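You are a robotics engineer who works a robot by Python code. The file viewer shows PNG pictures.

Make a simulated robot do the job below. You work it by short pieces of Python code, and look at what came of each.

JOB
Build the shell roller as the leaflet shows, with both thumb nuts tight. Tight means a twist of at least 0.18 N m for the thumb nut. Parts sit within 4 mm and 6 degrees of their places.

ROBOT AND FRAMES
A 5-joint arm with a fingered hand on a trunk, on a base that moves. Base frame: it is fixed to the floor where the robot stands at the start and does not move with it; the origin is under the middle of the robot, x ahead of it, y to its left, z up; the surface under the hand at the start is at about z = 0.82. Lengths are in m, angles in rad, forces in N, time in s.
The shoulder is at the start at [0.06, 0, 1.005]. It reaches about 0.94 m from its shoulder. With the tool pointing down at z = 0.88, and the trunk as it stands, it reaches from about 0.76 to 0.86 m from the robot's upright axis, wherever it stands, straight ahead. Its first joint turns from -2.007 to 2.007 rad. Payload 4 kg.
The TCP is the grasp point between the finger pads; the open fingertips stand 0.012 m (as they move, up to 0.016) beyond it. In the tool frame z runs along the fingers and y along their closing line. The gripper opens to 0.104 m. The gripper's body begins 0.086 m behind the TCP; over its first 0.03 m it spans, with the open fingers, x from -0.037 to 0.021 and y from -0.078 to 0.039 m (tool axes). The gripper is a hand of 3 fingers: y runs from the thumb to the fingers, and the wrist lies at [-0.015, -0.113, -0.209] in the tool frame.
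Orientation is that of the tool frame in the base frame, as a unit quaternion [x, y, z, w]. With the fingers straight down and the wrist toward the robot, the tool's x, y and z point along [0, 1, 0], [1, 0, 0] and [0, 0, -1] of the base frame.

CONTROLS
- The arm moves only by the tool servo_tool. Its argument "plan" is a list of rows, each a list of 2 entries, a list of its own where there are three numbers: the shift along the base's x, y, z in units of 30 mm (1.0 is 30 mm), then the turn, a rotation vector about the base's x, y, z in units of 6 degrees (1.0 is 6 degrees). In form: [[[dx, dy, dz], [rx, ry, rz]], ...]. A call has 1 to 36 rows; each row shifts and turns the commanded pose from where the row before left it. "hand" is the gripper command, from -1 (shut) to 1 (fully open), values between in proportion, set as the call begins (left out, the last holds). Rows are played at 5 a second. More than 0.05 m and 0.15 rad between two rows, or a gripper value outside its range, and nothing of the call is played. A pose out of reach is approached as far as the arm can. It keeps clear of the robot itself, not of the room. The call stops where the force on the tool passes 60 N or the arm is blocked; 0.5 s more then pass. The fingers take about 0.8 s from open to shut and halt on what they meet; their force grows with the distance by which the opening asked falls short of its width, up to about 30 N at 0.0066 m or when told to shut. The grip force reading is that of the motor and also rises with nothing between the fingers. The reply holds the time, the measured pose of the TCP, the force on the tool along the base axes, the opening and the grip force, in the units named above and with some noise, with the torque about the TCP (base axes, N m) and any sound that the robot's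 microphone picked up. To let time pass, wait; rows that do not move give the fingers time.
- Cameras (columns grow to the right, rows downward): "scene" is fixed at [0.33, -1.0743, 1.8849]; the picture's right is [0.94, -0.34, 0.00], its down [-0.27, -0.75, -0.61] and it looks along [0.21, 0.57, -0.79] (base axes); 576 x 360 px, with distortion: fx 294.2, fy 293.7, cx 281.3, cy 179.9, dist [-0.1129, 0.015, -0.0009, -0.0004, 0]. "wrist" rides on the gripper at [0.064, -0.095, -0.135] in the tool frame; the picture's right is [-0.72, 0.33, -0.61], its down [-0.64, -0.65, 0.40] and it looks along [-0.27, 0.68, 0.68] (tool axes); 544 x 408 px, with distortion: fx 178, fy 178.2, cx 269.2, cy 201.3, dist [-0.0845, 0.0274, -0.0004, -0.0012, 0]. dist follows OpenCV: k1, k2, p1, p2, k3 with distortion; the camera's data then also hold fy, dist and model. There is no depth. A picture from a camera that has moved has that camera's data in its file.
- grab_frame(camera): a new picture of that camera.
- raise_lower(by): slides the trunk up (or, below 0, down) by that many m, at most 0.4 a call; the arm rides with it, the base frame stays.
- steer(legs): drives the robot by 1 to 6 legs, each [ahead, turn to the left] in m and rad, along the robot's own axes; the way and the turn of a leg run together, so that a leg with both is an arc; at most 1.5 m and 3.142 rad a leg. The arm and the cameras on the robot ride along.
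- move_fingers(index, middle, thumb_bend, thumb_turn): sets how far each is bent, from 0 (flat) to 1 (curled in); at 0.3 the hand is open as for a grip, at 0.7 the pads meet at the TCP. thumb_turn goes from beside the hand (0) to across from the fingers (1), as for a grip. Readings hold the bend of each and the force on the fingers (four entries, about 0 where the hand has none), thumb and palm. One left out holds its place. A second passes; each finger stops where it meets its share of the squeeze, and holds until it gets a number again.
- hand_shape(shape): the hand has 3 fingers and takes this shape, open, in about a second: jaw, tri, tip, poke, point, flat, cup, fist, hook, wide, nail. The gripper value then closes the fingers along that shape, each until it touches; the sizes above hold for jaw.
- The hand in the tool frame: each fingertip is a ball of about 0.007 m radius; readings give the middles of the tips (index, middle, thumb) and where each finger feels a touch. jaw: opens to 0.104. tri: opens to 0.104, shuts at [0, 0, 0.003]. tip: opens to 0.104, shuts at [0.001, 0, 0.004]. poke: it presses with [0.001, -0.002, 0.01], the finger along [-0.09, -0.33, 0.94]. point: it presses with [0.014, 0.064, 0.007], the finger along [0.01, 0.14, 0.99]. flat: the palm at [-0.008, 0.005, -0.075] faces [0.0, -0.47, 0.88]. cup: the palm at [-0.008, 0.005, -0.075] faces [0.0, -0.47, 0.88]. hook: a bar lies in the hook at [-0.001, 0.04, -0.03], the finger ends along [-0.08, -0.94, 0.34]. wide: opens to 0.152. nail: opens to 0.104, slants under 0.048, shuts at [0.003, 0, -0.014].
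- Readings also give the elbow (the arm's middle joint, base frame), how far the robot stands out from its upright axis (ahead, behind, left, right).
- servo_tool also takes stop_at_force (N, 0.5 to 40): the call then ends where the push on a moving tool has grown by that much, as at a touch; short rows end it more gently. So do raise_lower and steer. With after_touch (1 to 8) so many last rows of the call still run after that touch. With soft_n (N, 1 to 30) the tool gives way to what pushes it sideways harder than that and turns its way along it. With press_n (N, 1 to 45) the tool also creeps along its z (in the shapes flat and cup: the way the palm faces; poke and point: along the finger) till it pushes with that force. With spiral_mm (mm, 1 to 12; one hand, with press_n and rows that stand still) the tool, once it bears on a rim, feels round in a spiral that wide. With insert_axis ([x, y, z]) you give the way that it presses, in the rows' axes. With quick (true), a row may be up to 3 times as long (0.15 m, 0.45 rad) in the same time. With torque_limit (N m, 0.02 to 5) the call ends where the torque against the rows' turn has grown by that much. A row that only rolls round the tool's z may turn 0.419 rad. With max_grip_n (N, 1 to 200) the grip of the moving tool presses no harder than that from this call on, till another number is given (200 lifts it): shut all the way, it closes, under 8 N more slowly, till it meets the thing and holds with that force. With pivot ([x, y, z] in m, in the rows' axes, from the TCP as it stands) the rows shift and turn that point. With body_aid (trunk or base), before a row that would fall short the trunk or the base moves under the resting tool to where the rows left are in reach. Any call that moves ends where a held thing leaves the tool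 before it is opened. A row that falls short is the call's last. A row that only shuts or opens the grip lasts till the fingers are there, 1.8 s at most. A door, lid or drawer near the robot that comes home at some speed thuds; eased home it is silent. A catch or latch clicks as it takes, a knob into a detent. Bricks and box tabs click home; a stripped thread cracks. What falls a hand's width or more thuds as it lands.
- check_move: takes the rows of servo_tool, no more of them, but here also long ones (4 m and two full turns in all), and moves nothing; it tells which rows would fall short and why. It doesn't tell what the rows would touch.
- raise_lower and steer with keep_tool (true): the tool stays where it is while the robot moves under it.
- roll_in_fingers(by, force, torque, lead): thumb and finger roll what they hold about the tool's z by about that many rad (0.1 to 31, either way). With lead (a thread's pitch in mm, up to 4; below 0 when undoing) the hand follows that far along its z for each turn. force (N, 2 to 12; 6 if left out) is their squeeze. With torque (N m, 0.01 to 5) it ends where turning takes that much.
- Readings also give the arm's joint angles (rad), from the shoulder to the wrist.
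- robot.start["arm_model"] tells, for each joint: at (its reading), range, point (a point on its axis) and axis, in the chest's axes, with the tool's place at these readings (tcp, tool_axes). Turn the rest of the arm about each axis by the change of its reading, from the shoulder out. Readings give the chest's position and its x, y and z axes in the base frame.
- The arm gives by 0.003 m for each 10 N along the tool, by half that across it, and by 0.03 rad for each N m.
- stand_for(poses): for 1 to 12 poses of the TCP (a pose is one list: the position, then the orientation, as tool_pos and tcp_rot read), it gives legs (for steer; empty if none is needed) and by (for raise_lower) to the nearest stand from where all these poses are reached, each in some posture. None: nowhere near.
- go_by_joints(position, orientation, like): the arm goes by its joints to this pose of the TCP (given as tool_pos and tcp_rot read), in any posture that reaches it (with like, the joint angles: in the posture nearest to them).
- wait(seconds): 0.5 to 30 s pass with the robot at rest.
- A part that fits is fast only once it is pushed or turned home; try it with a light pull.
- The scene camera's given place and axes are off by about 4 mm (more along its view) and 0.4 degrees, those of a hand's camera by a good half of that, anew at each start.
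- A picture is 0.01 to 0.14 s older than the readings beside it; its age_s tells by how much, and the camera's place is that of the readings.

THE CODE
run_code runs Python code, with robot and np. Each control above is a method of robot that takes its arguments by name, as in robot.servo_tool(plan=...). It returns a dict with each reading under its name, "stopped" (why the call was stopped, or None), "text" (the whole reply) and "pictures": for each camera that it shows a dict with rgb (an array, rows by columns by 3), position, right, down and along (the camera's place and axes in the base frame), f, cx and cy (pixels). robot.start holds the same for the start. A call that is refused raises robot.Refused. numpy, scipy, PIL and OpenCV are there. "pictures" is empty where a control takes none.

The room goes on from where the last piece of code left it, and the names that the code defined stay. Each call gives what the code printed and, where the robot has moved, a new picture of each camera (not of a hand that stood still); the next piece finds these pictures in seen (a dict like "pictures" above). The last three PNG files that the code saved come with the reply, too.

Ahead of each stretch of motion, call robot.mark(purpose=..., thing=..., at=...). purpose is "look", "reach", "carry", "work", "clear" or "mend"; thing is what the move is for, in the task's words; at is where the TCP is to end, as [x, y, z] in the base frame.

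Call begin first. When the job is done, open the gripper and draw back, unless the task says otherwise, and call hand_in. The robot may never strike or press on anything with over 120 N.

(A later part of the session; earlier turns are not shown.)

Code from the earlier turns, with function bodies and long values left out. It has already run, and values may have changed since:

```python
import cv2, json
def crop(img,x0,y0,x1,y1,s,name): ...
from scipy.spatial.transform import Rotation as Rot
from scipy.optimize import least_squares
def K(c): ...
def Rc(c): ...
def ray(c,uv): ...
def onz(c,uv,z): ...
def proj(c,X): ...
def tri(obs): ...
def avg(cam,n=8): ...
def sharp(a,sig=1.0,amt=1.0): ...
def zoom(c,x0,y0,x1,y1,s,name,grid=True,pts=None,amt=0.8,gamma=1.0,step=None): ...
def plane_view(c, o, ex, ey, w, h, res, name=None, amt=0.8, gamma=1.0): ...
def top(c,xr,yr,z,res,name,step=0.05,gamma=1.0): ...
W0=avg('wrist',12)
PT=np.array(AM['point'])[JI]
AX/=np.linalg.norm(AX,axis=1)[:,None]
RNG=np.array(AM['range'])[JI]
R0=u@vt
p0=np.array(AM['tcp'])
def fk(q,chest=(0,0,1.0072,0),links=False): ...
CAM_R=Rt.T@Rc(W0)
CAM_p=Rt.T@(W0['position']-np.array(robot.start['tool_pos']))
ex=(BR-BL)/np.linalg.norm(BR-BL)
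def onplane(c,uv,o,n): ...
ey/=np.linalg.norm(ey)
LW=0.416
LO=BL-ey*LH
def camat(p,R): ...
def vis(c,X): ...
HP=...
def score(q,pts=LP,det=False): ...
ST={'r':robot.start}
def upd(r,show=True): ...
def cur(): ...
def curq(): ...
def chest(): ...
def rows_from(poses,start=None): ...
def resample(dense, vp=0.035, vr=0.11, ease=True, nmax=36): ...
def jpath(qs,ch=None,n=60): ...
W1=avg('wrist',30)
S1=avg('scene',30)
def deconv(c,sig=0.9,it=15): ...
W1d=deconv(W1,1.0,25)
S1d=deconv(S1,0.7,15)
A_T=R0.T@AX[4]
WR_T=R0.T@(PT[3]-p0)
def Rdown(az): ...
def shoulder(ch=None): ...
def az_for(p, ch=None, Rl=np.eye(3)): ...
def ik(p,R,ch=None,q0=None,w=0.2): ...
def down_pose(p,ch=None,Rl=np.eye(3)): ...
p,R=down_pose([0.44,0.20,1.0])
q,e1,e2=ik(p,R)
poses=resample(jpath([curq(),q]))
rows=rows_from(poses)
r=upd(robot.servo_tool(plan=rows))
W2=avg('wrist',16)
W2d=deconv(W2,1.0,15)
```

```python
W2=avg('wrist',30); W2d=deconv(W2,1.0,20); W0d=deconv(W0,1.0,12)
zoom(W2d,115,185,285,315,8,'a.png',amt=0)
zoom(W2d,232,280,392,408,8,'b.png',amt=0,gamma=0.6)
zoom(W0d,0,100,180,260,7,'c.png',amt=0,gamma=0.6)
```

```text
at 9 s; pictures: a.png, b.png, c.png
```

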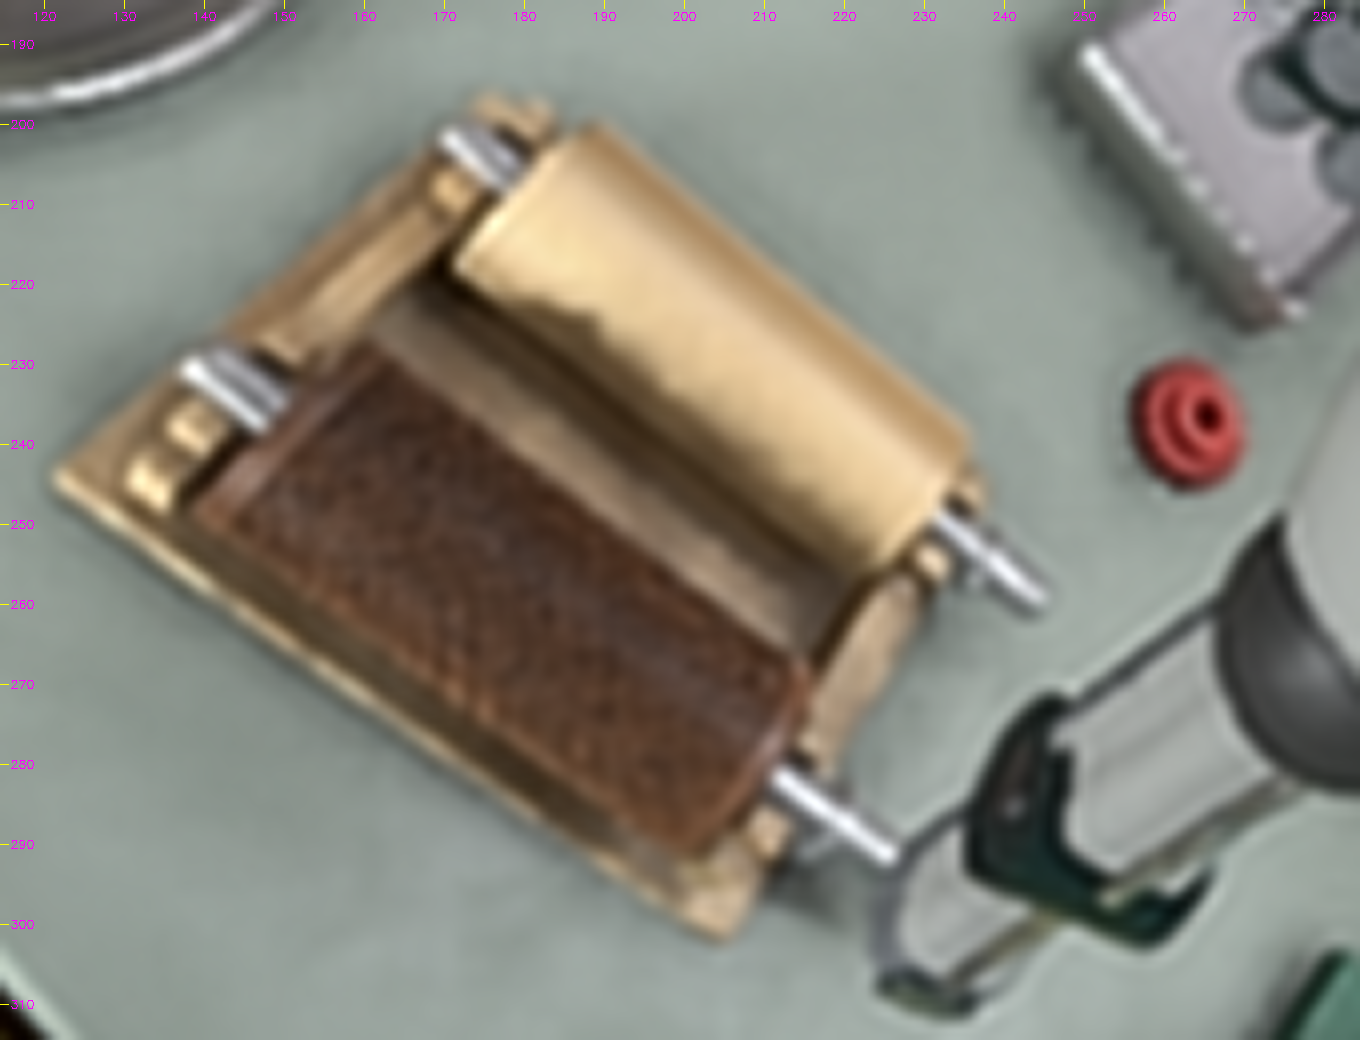

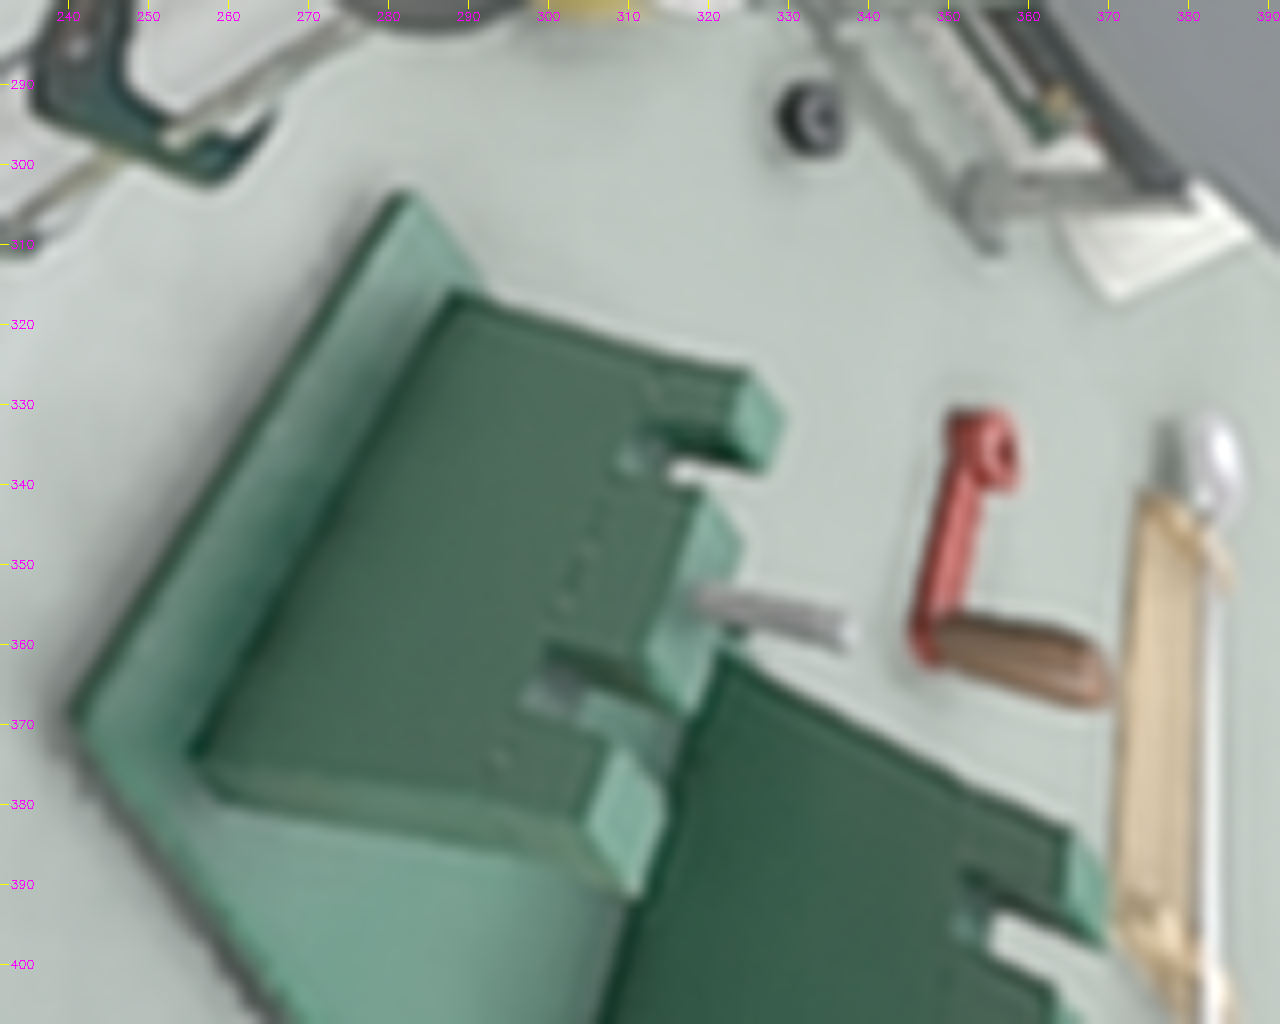

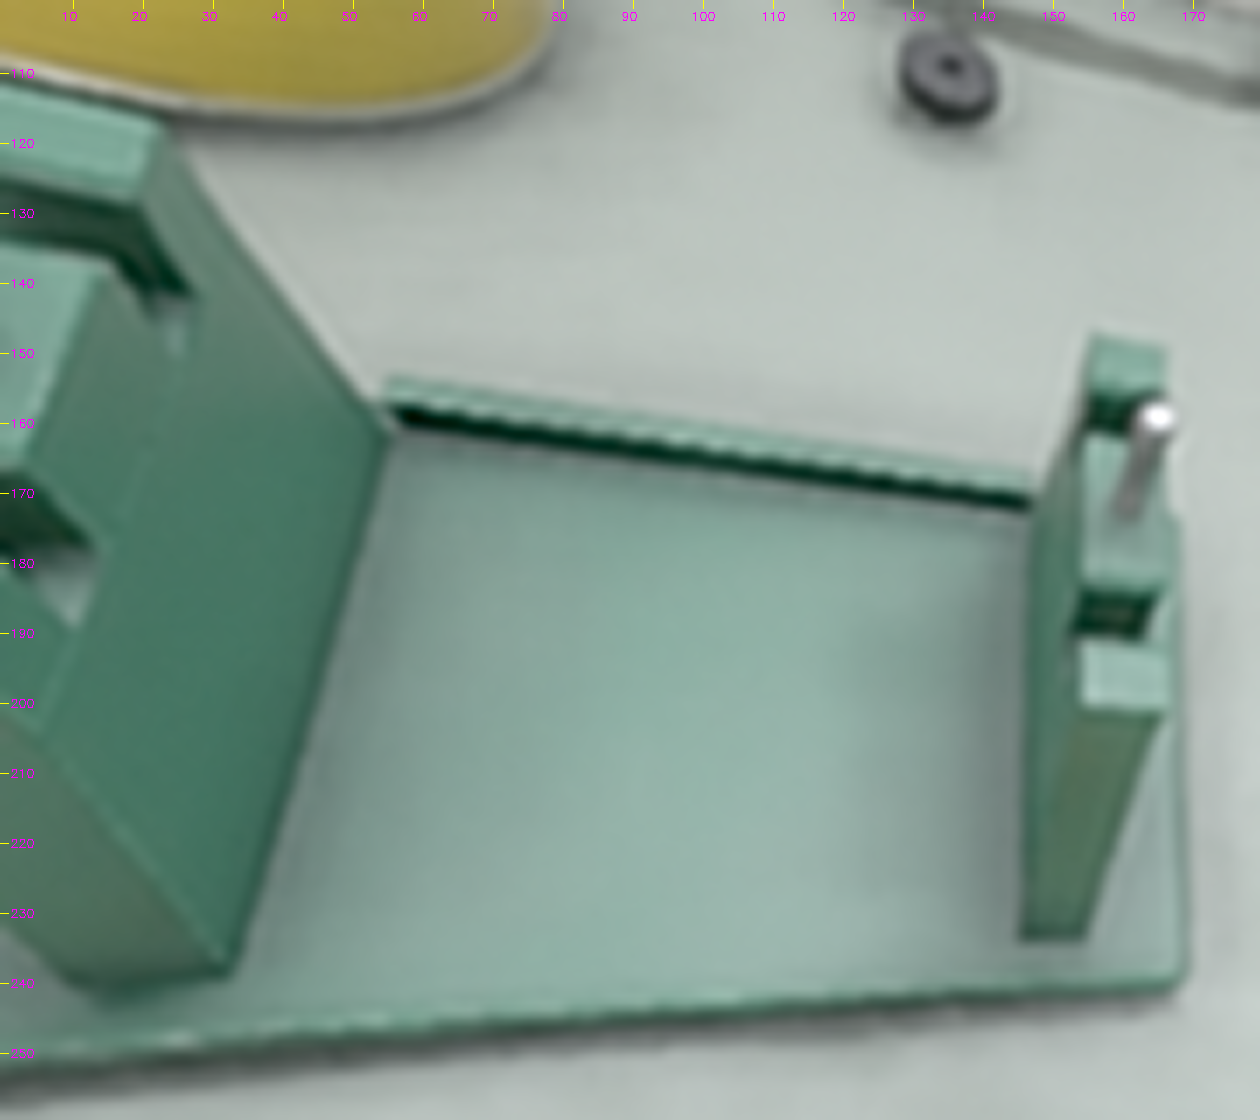

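```python
VIEWS={'W0':W0,'W1':W1,'W2':W2,'S':S1}
PAR=dict(fx=(0.497,.05),fy=(-0.057,.05),yaw=(0.115,.2),zt=(0.82,.005),Lx=(.066,.02),Ly=(.085,.02),tb=(.008,.004),Yi=(.052,.02),Yo=(.066,.02),Xb=(.056,.02),Xt=(.04,.02),H=(.11,.05),Xs=(.02,.02),ws=(.009,.01),Hs=(.14,.05))
for k in 'xyz': PAR['h'+k]=(0,.0025); PAR['hr'+k]=(0,.0045); PAR['s'+k]=(0,.005); PAR['sr'+k]=(0,.007)
def FW(P,X,Y,Z):
    c,s=np.cos(P['yaw']),np.sin(P['yaw']); return np.array([P['fx']+c*X-s*Y,P['fy']+s*X+c*Y,P['zt']+Z])
def corr(c,P,name=None):
    d=dict(c); R=Rc(c); t='s' if c['f']>250 else 'h'
    pos=np.array(c['position'])+R@np.array([P[t+k] for k in 'xyz']); R=R@Rot.from_rotvec([P[t+'r'+k] for k in 'xyz']).as_matrix()
    if name and name+'x' in P:
        pos=pos+np.array([P[name+k] for k in 'xyz']); R=Rot.from_rotvec([P[name+'r'+k] for k in 'xyz']).as_matrix()@R
    d.update(position=pos,right=R[:,0],down=R[:,1],along=R[:,2]); return d
def addview(n,c):
    VIEWS[n]=c
    for k in 'xyz': PAR[n+k]=(0,.0004); PAR[n+'r'+k]=(0,.001)
for n in ('W0','W2'): addview(n,VIEWS[n])
def free(n,x,s=0.1):
    for k,v in zip('xyz',x): PAR[n+'_'+k]=(v,s)
OBS=[]
def ob(v,expr,uv,s=0.6): OBS.append((v,expr,compile(expr,'e','eval'),np.array(uv,float),s))
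for e,uv in [('F(Lx,Ly,tb)',(282.1,303.5)),('F(-Lx,Ly,tb)',(241.3,368.9)),('F(Xb,Yo,tb)',(288,315.8)),('F(-Xb,Yo,tb)',(255,373.5)),('F(Xt,Yo,H)',(325,325.8)),('F(Xs+ws/2,Yo,H)',(323,333)),('F(Xt,Yi,H)',(329.6,332)),('F(Xs+ws/2,Yi,H)',(327.1,338.6)),('F(Xs-ws/2,Yo,H)',(319.3,340.8)),('F(-Xs+ws/2,Yo,H)',(311.8,361.4)),('F(Xs-ws/2,Yi,H)',(324.4,347.6)),('F(-Xs+ws/2,Yi,H)',(318,369.3)),('F(-Xs-ws/2,Yo,H)',(307.8,371.8)),('F(-Xt,Yo,H)',(304.6,382.6)),('F(-Xt,Yi,H)',(310.9,391.8)),('F(-Xs-ws/2,Yi,H)',(314.6,380.8)),('F(0,(Yi+Yo)/2,Hs)',(337.4,358.5)),('F(0,(Yi+Yo)/2,H)',(318.6,354.3)),('F(Xt,-Yi,H)',(365,383.3)),('F(Xs+ws/2,-Yi,H)',(364.8,391.6)),('F(Xb,-Yi,tb)',(321.8,360.8))]: ob('W2',e,uv)
for e,uv in [('F(Xt,Yi,H)',(22.8,117.4)),('F(Xs+ws/2,Yi,H)',(18.8,128.1)),('F(Xs-ws/2,Yi,H)',(14.9,136.4)),('F(-Xs+ws/2,Yi,H)',(2.6,165.9)),('F(Xb,Yi,tb)',(55.2,161.2)),('F(-Xb,Yi,tb)',(32.6,239.2)),('F(-Xb,-Yi,tb)',(145.2,233.8)),('F(-Xb,-Yo,tb)',(154.6,233.8)),('F(-Xt,-Yi,H)',(154.2,200.2)),('F(-Xt,-Yo,H)',(166.1,200.9)),('F(-Xs-ws/2,-Yi,H)',(153.9,190.9)),('F(-Xs-ws/2,-Yo,H)',(166.1,191.6)),('F(-Xs+ws/2,-Yi,H)',(154.2,183.1)),('F(-Xs+ws/2,-Yo,H)',(165.9,184.1)),('F(Xs-ws/2,-Yi,H)',(154.8,161.2)),('F(Xs+ws/2,-Yi,H)',(154.8,154.6)),('F(Xt,-Yi,H)',(155.5,147.5)),('F(Xt,-Yo,H)',(165.9,148.8)),('F(0,-(Yi+Yo)/2,Hs)',(164.6,159.1)),('F(0,-(Yi+Yo)/2,H)',(160.5,172.6)),('F(-Lx,-Ly,tb)',(169.2,239.2)),('F(Lx,-Ly,tb)',(168.1,173.8))]: ob('W0',e,uv)
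for e,uv in [('F(-Lx,Ly,tb)',(224.7,140)),('F(-Lx,-Ly,0)',(237.5,164)),('F(Lx,-Ly,0)',(261.9,155.6)),('F(0,(Yi+Yo)/2,Hs)',(236,120)),('F(0,-(Yi+Yo)/2,Hs)',(244.3,136))]: ob('S',e,uv,0.7)
free('n1',(0.7,-0.06,0.835)); ob('W0','G("n1")',(135.4,108.9)); ob('W2','G("n1")',(334.3,294.1)); ob('S','G("n1")',(281.7,137.5))
SOL={}
def solve(verbose=True,thr=1.2):
    ks=list(PAR); m=np.array([PAR[k][0] for k in ks],float); s=np.array([PAR[k][1] for k in ks],float)
    x0=(np.array([SOL.get(k,PAR[k][0]) for k in ks])-m)/s
    def res(x,det=False):
        P=dict(zip(ks,m+x*s)); env=dict(P); env['F']=lambda X,Y,Z:FW(P,X,Y,Z); env['G']=lambda n:np.array([P[n+'_'+k] for k in 'xyz']); env['np']=np
        env['T']=lambda v,a:VIEWS[v]['tp']+VIEWS[v]['tR']@np.array(a)
        out=np.zeros((len(OBS),2))
        for v in set(o[0] for o in OBS):
            ii=[i for i,o in enumerate(OBS) if o[0]==v]
            out[ii]=proj(corr(VIEWS[v],P,v),[eval(OBS[i][2],env) for i in ii])-np.array([OBS[i][3] for i in ii])
        if det: return out
        o=(out/np.array([o[4] for o in OBS])[:,None]).ravel(); o=np.sign(o)*np.sqrt(2*4*(np.sqrt(1+o*o/4)-1))
        return np.r_[o,x]
    r=least_squares(res,x0,diff_step=None); SOL.update(zip(ks,m+r.x*s)); sd=np.sqrt(np.diag(np.linalg.inv(r.jac.T@r.jac)))*s
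    e=res(r.x,True); print('rms',np.sqrt((e**2).mean()))
    for o,x in zip(OBS,e):
        if np.linalg.norm(x)>thr: print('  ',o[0],o[1],x.round(1))
    if verbose: print(', '.join('%s=%.4f(%.1f)'%(k,SOL[k],1000*d) for k,d in zip(ks,sd) if not k.startswith('W')))
solve()
def C(n): return corr(VIEWS[n],SOL,n)
tips=np.array(ST['r']['fingertips']); p,R=cur()
print(proj(W2,p+tips@R.T),proj(C('W2'),p+tips@R.T))
zoom(W2d,210,170,330,320,8,'a.png',amt=0,pts=proj(C('W2'),p+tips@R.T))
```

```text
rms 0.4840749781503821
   W2 F(Lx,Ly,tb) [ 1.4 -0.1]
   W2 F(-Lx,Ly,tb) [1.3 0.4]
   W2 F(Xb,-Yi,tb) [-1.5 -0.7]
fx=0.4860(2.9), fy=-0.0559(1.8), yaw=0.1124(4.3), zt=0.8268(3.3), Lx=0.0629(0.7), Ly=0.0898(0.9), tb=0.0092(2.8), Yi=0.0539(0.4), Yo=0.0674(0.5), Xb=0.0539(0.5), Xt=0.0396(0.4), H=0.1047(2.7), Xs=0.0215(0.2), ws=0.0119(0.4), Hs=0.1349(2.7), hx=0.0013(1.8), hrx=0.0040(3.1), sx=-0.0014(4.5), srx=0.0006(3.4), hy=0.0019(2.0), hry=0.0008(2.5), sy=0.0005(4.5), sry=-0.0041(3.7), hz=0.0028(2.0), hrz=-0.0023(2.9), sz=-0.0016(4.9), srz=-0.0001(6.0), n1_x=0.6918(4.5), n1_y=-0.0610(2.6), n1_z=0.8357(3.4)
[[275.5847 195.8894]
 [284.4444 204.8815]
 [235.9164 294.4669]] [[274.4774 195.0624]
 [283.4653 204.2409]
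 [233.104  294.9681]]
at 9 s; pictures: a.png
```

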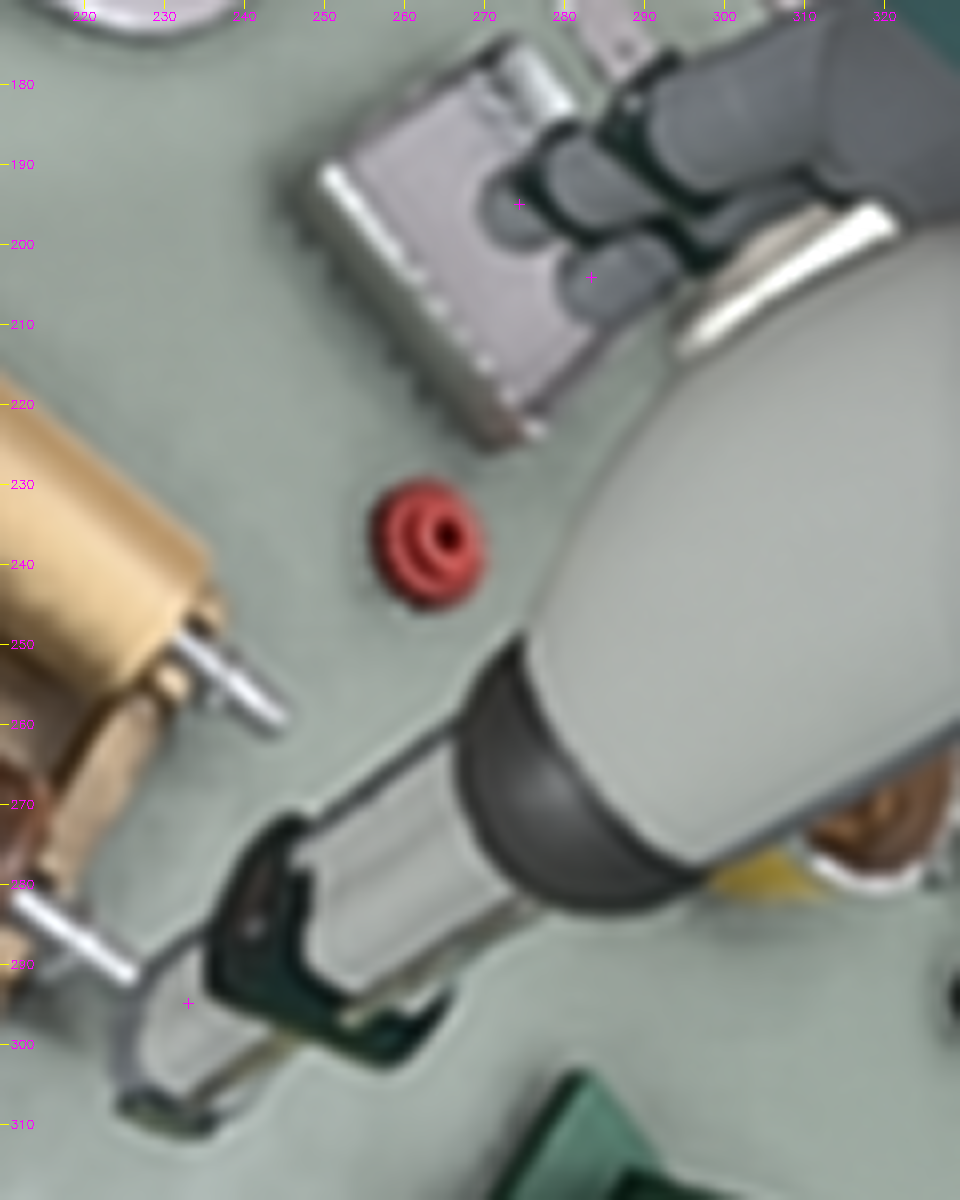

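```python
p,R=cur(); VIEWS['W2']['tR']=Rc(W2)@CAM_R.T; VIEWS['W2']['tp']=W2['position']-VIEWS['W2']['tR']@CAM_p
print(VIEWS['W2']['tp'],p)
ob('W2','T("W2",(0.0059,0.0583,0.0027))',(274.7,195.4),0.7); ob('W2','T("W2",(-0.0108,0.0589,0.0043))',(284.4,204.6),0.7)
solve(False)
for z in (0.85,0.86):
    a=onz(C('W2'),[[170.5,201.5],[244,260],[139.5,229.5],[226,291.5]],z); print(a,np.degrees(np.arctan2(*(a[1]-a[0])[[0,1]]*[1,-1])),np.degrees(np.arctan2(*(a[3]-a[2])[[0,1]]*[1,-1])))
print(tri([(C('W2'),(244,260)),(C('S'),(233.3,115.8))]))
top(C('S'),(-1.0,0.7),(-1.4,0.9),0.0,0.002,'a.png',step=0.2)
robot.mark(purpose='reach',thing='rollers',at=[0.44,0.2,1.0])
r=upd(robot.steer(legs=[[-0.02,1.733]],keep_tool=True)); print(r['text'])
```

```text
[0.4406 0.1964 1.0014] [0.4412 0.1967 1.0009]
rms 0.477038578549578
   W2 F(Lx,Ly,tb) [ 1.4 -0.1]
   W2 F(-Lx,Ly,tb) [1.3 0.4]
   W2 F(Xb,-Yi,tb) [-1.5 -0.7]
[[0.4368 0.3061 0.85  ]
 [0.5014 0.1617 0.85  ]
 [0.3817 0.2813 0.85  ]
 [0.4452 0.139  0.85  ]] 24.111731782044767 24.066325613468837
[[0.4331 0.3028 0.86  ]
 [0.4954 0.1635 0.86  ]
 [0.3799 0.2789 0.86  ]
 [0.4412 0.1416 0.86  ]] 24.111731782044743 24.066325613468855
(array([0.4956, 0.1629, 0.8579]), [array([-0.4,  0.4]), array([ 0.1, -0.1])])
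{'t': 10.1, 'stopped': None, 'tool_pos': [0.4407, 0.197, 1.0009], 'tcp_rot': [0.534, 0.846, -0.005, 0.002], 'wrist_force': [0.2, -0.3, 0.2], 'torque': [0.03, -0.02, -0.01], 'gripper_width': 0.1037, 'gripper_force': 0.1}
t: 10.1
tool_pos: [0.4407, 0.197, 1.0009]
tcp_rot: [0.534, 0.846, -0.005, 0.002]
wrist_force: [0.2, -0.3, 0.2]
torque: [0.03, -0.02, -0.01]
gripper_width: 0.1037
gripper_force: 0.1
shape: jaw
bend: [0.3, 0.3, 0.3, 0.97]
finger forces: [0.1, 0.1, 0.0, 0.0, 0.0, 0.0]
fingertips: [[0.0059, 0.0583, 0.0027], [-0.0108, 0.0589, 0.0043], [0.0001, -0.0583, 0.0021]]
joint angles: [-0.367, -0.15, 0.0, 2.222, 0.0, 0.429, -0.012]
elbow: [0.0468, -0.0025, 1.3454]
trunk travel left (down, up): [-0.518, 0.472]
robot x, y, heading: [0.003, 0.0021, 0.072]
stands out: [0.532, 0.286, 0.326, 0.326]
chest position: [-0.0011, -0.0002, 1.0072]
chest axes: [[0.9977, 0.0681, 0.0], [-0.0681, 0.9977, -0.0001], [0.0, 0.0001, 1.0]]
cut short: leg 1
at 10 s; pictures: scene, wrist, a.png
```

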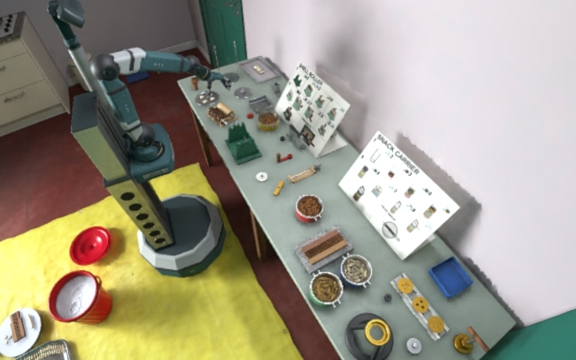

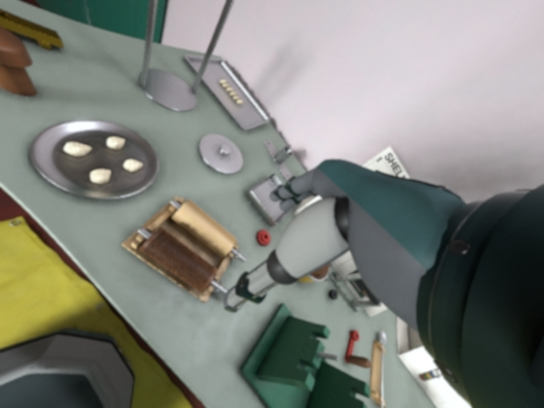

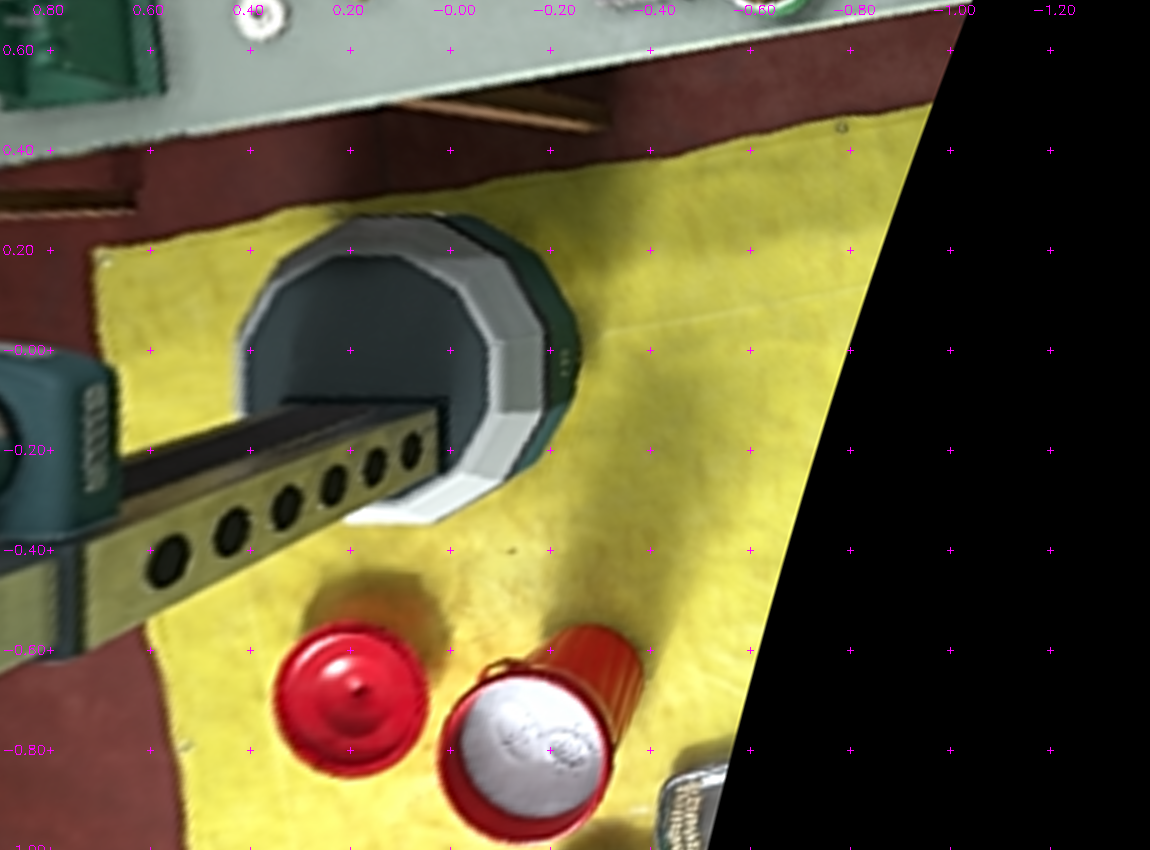

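```python
r=upd(robot.steer(legs=[[0,1.665],[-0.04,0]])); print(r['text']); print(chest(),shoulder())
def snap(n,N=16):
    c=avg('wrist',N); c['tR']=Rc(c)@CAM_R.T; c['tp']=c['position']-c['tR']@CAM_p; c['d']=deconv(c,1.0,15)['rgbf']; c['st']=ST['r']; addview(n,c)
    for k in 'xyz': SOL[n+k]=0; SOL[n+'r'+k]=0
    return c
def D(n):
    c=C(n); 
    if 'd' not in VIEWS[n]: VIEWS[n]['d']=deconv(VIEWS[n],1.0 if c['f']<250 else 0.7,15)['rgbf']
    c['rgbf']=VIEWS[n]['d']; return c
snap('W3')
```

```text
{'t': 15.3, 'stopped': None, 'tool_pos': [-0.2418, 0.3756, 1.0032], 'tcp_rot': [-0.278, 0.961, 0.0, 0.004], 'wrist_force': [-0.2, -0.1, 0.0], 'torque': [0.02, -0.01, 0.02], 'gripper_width': 0.1037, 'gripper_force': 0.0}
t: 15.3
tool_pos: [-0.2418, 0.3756, 1.0032]
tcp_rot: [-0.278, 0.961, 0.0, 0.004]
wrist_force: [-0.2, -0.1, 0.0]
torque: [0.02, -0.01, 0.02]
gripper_width: 0.1037
gripper_force: 0.0
shape: jaw
bend: [0.3, 0.3, 0.3, 0.97]
finger forces: [0.0, 0.0, 0.0, 0.0, 0.1, 0.0]
fingertips: [[0.0059, 0.0583, 0.0027], [-0.0108, 0.0589, 0.0043], [0.0001, -0.0583, 0.0021]]
joint angles: [-0.368, -0.152, 0.0, 2.22, 0.0, 0.431, -0.012]
elbow: [0.0023, 0.0082, 1.3468]
trunk travel left (down, up): [-0.518, 0.472]
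robot x, y, heading: [0.0052, -0.0413, 1.755]
stands out: [0.531, 0.286, 0.326, 0.326]
chest position: [0.006, -0.0407, 1.0072]
chest axes: [[-0.185, 0.9827, 0.0004], [-0.9827, -0.185, -0.0001], [0.0, -0.0004, 1.0]]
[ 0.006  -0.0407  1.0072  1.7569] [-0.0051  0.0183  1.0052]
at 15 s; pictures: scene, wrist
```

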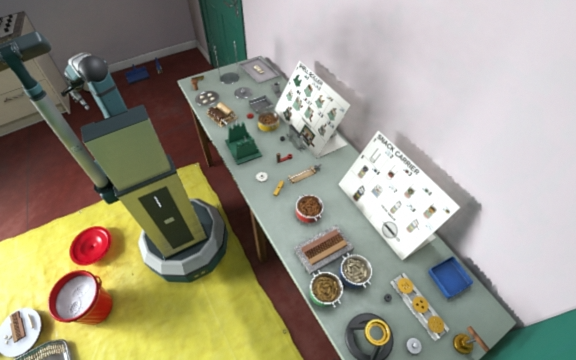

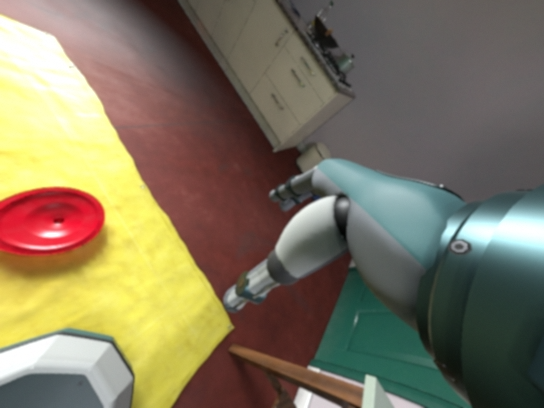

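```python
S2=avg('scene',30); VIEWS['S']=S2
def cyl(c,e1,e2,z):
    a=ray(c,e1); b=ray(c,e2); n1=np.cross(*a); n2=np.cross(*b); n1/=np.linalg.norm(n1); n2/=np.linalg.norm(n2)
    if n1@n2<0: n2=-n2
    d=np.cross(n1,n2); d/=np.linalg.norm(d); nb=n1+n2; nb/=np.linalg.norm(nb)
    m=(a.mean(0)+b.mean(0)); m-=nb*(m@nb); P=c['position']+m*(z-c['position'][2])/m[2]
    return P,abs((P-c['position'])@n1),d
c=C('W2')
print(cyl(c,[(161,227.5),(215,267)],[(138.5,248),(201,291)],0.858))
print(cyl(c,[(189,200),(235.5,239)],[(171,217.5),(223.5,255.5)],0.858))
top(D('W2'),(0.34,0.54),(0.10,0.34),0.858,0.0002,'a.png',step=0.02)
zoom(D('S'),200,95,245,132,26,'b.png',amt=0,step=5)
```

```text
(array([0.4074, 0.2192, 0.858 ]), np.float64(0.018391686519384772), array([-0.3959,  0.9157, -0.0688]))
(array([0.463 , 0.2424, 0.858 ]), np.float64(0.01771735525144836), array([-0.5244,  0.8009,  0.289 ]))
at 15 s; pictures: a.png, b.png
```

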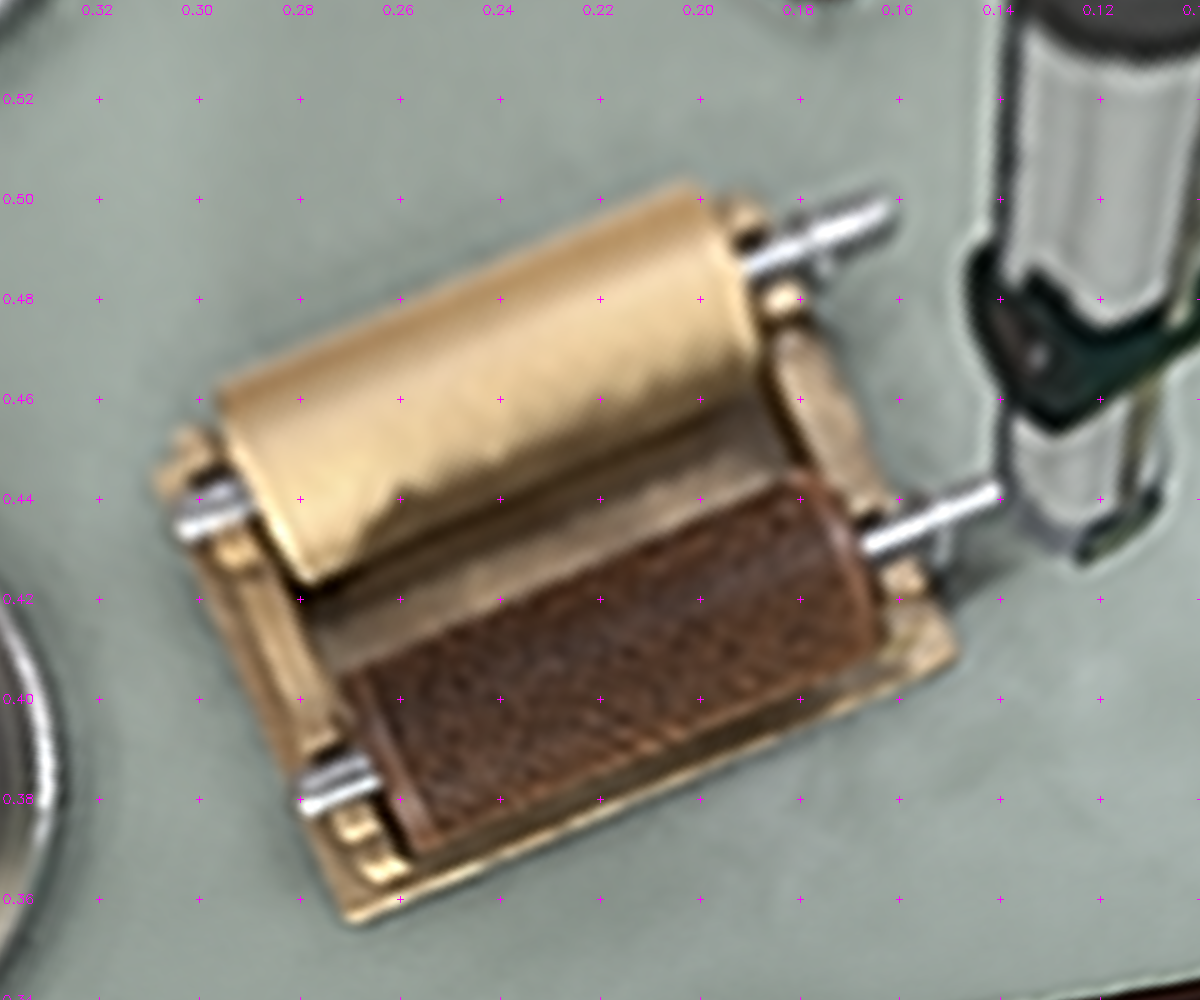

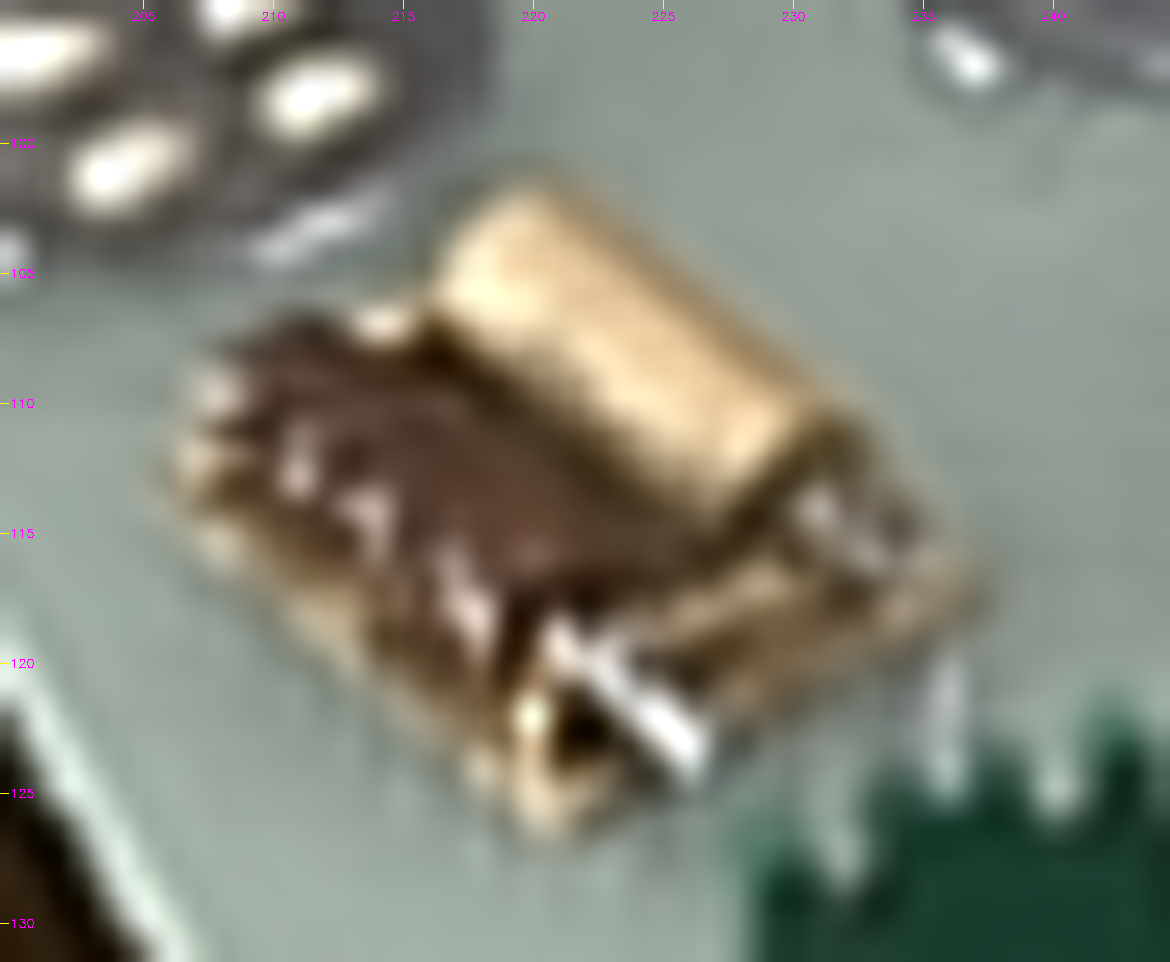

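```python
from scipy.interpolate import CubicSpline, PchipInterpolator
def spath(qs,ch=None,n=120):
    ch=chest() if ch is None else ch
    qs=np.array(qs); ps=np.array([fk(q,ch)[0] for q in qs])
    d=np.r_[0,np.cumsum(np.sqrt(np.linalg.norm(np.diff(ps,axis=0),axis=1)+0.15*np.linalg.norm(np.diff(qs,axis=0),axis=1)+1e-6))]
    f=PchipInterpolator(d,qs) if len(qs)>2 else (lambda t: qs[0]+(qs[1]-qs[0])*t/d[-1])
    return [fk(f(t),ch) for t in np.linspace(0,d[-1],n)]
def hv(w): return float(np.clip(2*w/0.104-1,-1,1))
def Q(pose,q0=None,ch=None):
    q,e1,e2=ik(*pose,q0=q0,ch=ch)
    if e1>0.0005 or e2>0.005: print('IK off',pose[0],round(e1,4),round(e2,4),q)
    return q
def go(targets,purpose=None,thing=None,vp=0.035,vr=0.11,dry=False,**kw):
    qs=[curq()]
    for t in targets: qs.append(Q(t,qs[-1]) if isinstance(t,tuple) else np.array(t))
    poses=resample(spath(qs),vp,vr)
    if dry:
        print(len(poses),'rows; q end',qs[-1])
        for P,R in poses: print(P.round(3),'low',round(float((P+HP@R.T)[:,2].min()),3))
        print(robot.check_move(plan=rows_from(poses)[:36])['text']); return poses
    if purpose: robot.mark(purpose=purpose,thing=thing,at=list(map(float,poses[-1][0])))
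    rows=rows_from(poses)
    for i in range(0,len(rows),36):
        r=upd(robot.servo_tool(plan=rows[i:i+36],**kw),False)
        if r['stopped']: break
    rep(poses[-1]); return r
def rep(goal=None):
    r=ST['r']; p,R=cur()
    s='t %.1f stop=%s p=%s F=%s T=%s w=%.4f g=%.1f'%(r['t'],r['stopped'],p,r['wrist_force'],r['torque'],r['gripper_width'],r['gripper_force'])
    if goal is not None: s+=' err mm %s deg %s'%(((p-goal[0])*1000).round(1),np.degrees(Rot.from_matrix(R@goal[1].T).as_rotvec()).round(1))
    print(s)
    known=('t:','tool_pos','tcp_rot','wrist_force','torque:','gripper_','shape','bend','finger forces','fingertips','joint angles','elbow','trunk travel','robot x','stands out','chest ','joints allow')
    for l in r['text'].split('\n'):
        if not l.startswith(known): print('   >',l)
pre=down_pose([0.4074,0.2192,0.905]); print(np.degrees(az_for(pre[0])))
via=down_pose([0.33,0.31,0.985])
go([via,pre],'reach','dark roller',vp=0.042,vr=0.12,hand=hv(0.052))
snap('W4'); print(ST['r']['fingertips'])
zoom(D('W4'),100,150,360,380,5,'a.png',amt=0)
```

```text
24.091732685276124
t 19.9 stop=None p=[0.4078 0.2189 0.9054] F=[-0.2, 0.9, 0.3] T=[0.03, -0.04, 0.01] w=0.0518 g=0.1 err mm [ 0.4 -0.3  0.4] deg [-0.1  0.1 -0.1]
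[[0.0061, 0.0322, 0.0035], [-0.0108, 0.0335, 0.0038], [-0.0002, -0.0338, 0.003]]
at 20 s; pictures: scene, wrist, a.png
```

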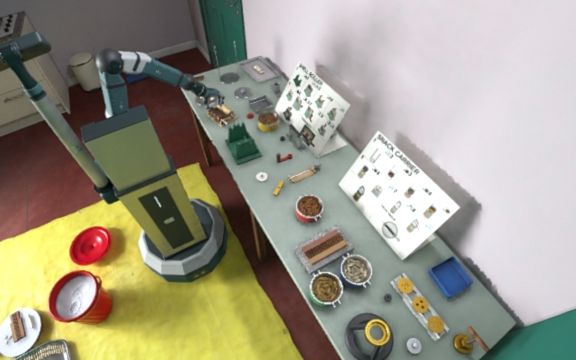

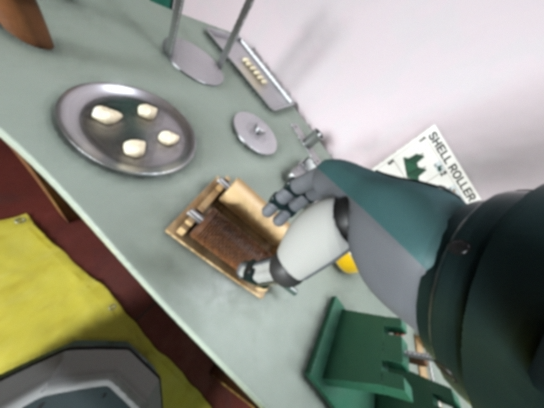

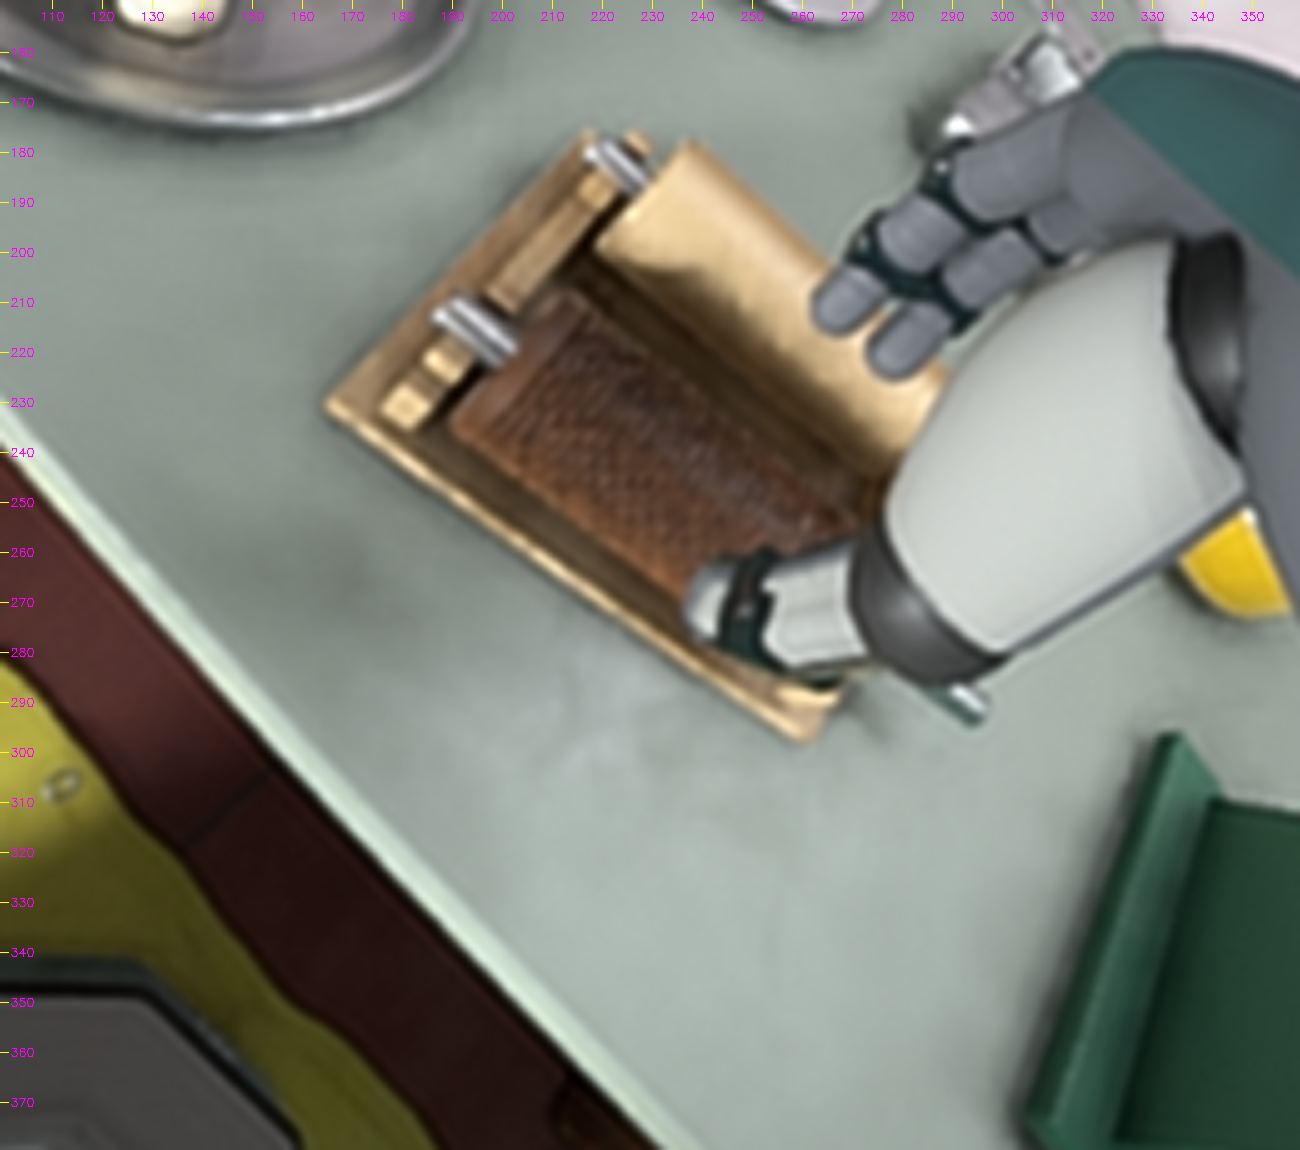

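```python
free('rkL',(0.357,0.268,0.83)); ob('W2','G("rkL")',(121,244.3)); ob('W4','G("rkL")',(164.9,230.1))
free('rkR',(0.41,0.147,0.83)); ob('W2','G("rkR")',(205.1,302)); ob('W4','G("rkR")',(261.1,297.9))
free('dL',(0.38,0.279,0.858)); ob('W2','G("dL")',(139.3,229.5)); ob('W4','G("dL")',(188.9,211.1))
free('lL',(0.435,0.303,0.858)); ob('W2','G("lL")',(170.8,201.1)); ob('W4','G("lL")',(218.5,179.5))
free('dR',(0.447,0.13,0.858)); ob('S','G("dR")',(226,123.4)); ob('W4','G("dR")',(295.9,292.7))
free('lR',(0.496,0.163,0.858)); ob('S','G("lR")',(233.3,115.8)); ob('W2','G("lR")',(244.3,260.2))
ob('W4','T("W4",(0.0061,0.0322,0.0035))',(267.5,210.7),0.7); ob('W4','T("W4",(-0.0108,0.0335,0.0038))',(278.3,219.9),0.7)
ob('W4','F(Lx,Ly,tb)',(333.9,296.5)); ob('W4','F(-Lx,Ly,tb)',(305.5,373.5)); ob('W4','F(Xb,Yo,tb)',(341.9,308.9))
solve()
def frame_pts(P=None):
    P=P or SOL; L=[]
    for s in (1,-1):
        for x in (P['Xt'],P['Xs']+P['ws']/2,P['Xs']-P['ws']/2):
            for t in (1,-1):
                for y in (P['Yi'],P['Yo']): L.append(FW(P,t*x,s*y,P['H']))
        L+= [FW(P,0,s*(P['Yi']+P['Yo'])/2,P['Hs']),FW(P,0,s*(P['Yi']+P['Yo'])/2,P['H'])]
        for t in (1,-1): L+=[FW(P,t*P['Lx'],s*P['Ly'],P['tb']),FW(P,t*P['Xb'],s*P['Yo'],P['tb'])]
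    return np.array(L)
zoom(D('W4'),300,285,450,408,9,'a.png',amt=0,gamma=0.6,pts=proj(C('W4'),frame_pts()))
top(D('W4'),(0.34,0.54),(0.10,0.34),0.856,0.0002,'b.png',step=0.02)
```

```text
rms 0.5431131327591636
   W2 F(Xb,-Yi,tb) [-1.8 -0.8]
   W0 F(Xb,Yi,tb) [0.2 1.3]
   W4 F(Lx,Ly,tb) [ 1.1 -0.7]
   W4 F(-Lx,Ly,tb) [ 3.3 -0.2]
   W4 F(Xb,Yo,tb) [-1.4  0.4]
fx=0.4872(1.6), fy=-0.0560(1.1), yaw=0.1143(2.9), zt=0.8252(2.9), Lx=0.0632(0.5), Ly=0.0904(0.6), tb=0.0076(2.7), Yi=0.0541(0.3), Yo=0.0676(0.4), Xb=0.0542(0.4), Xt=0.0397(0.3), H=0.1042(2.6), Xs=0.0215(0.2), ws=0.0120(0.4), Hs=0.1345(2.7), hx=0.0005(0.6), hrx=0.0049(2.5), sx=-0.0014(4.5), srx=0.0003(3.3), hy=0.0017(0.6), hry=0.0004(2.1), sy=0.0012(4.5), sry=-0.0030(3.4), hz=0.0042(1.8), hrz=-0.0039(1.8), sz=-0.0017(4.8), srz=0.0016(5.7), n1_x=0.6936(3.0), n1_y=-0.0609(1.7), n1_z=0.8332(2.8), rkL_x=0.3591(1.8), rkL_y=0.2770(1.3), rkL_z=0.8238(5.5), rkR_x=0.4195(2.3), rkR_y=0.1405(1.6), rkR_z=0.8216(4.5), dL_x=0.3815(2.0), dL_y=0.2804(1.2), dL_z=0.8518(4.3), lL_x=0.4364(2.8), lL_y=0.3046(1.6), lL_z=0.8531(4.2), dR_x=0.4491(2.9), dR_y=0.1223(1.8), dR_z=0.8534(3.4), lR_x=0.4977(3.1), lR_y=0.1626(1.3), lR_z=0.8567(4.4)
at 20 s; pictures: a.png, b.png
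```

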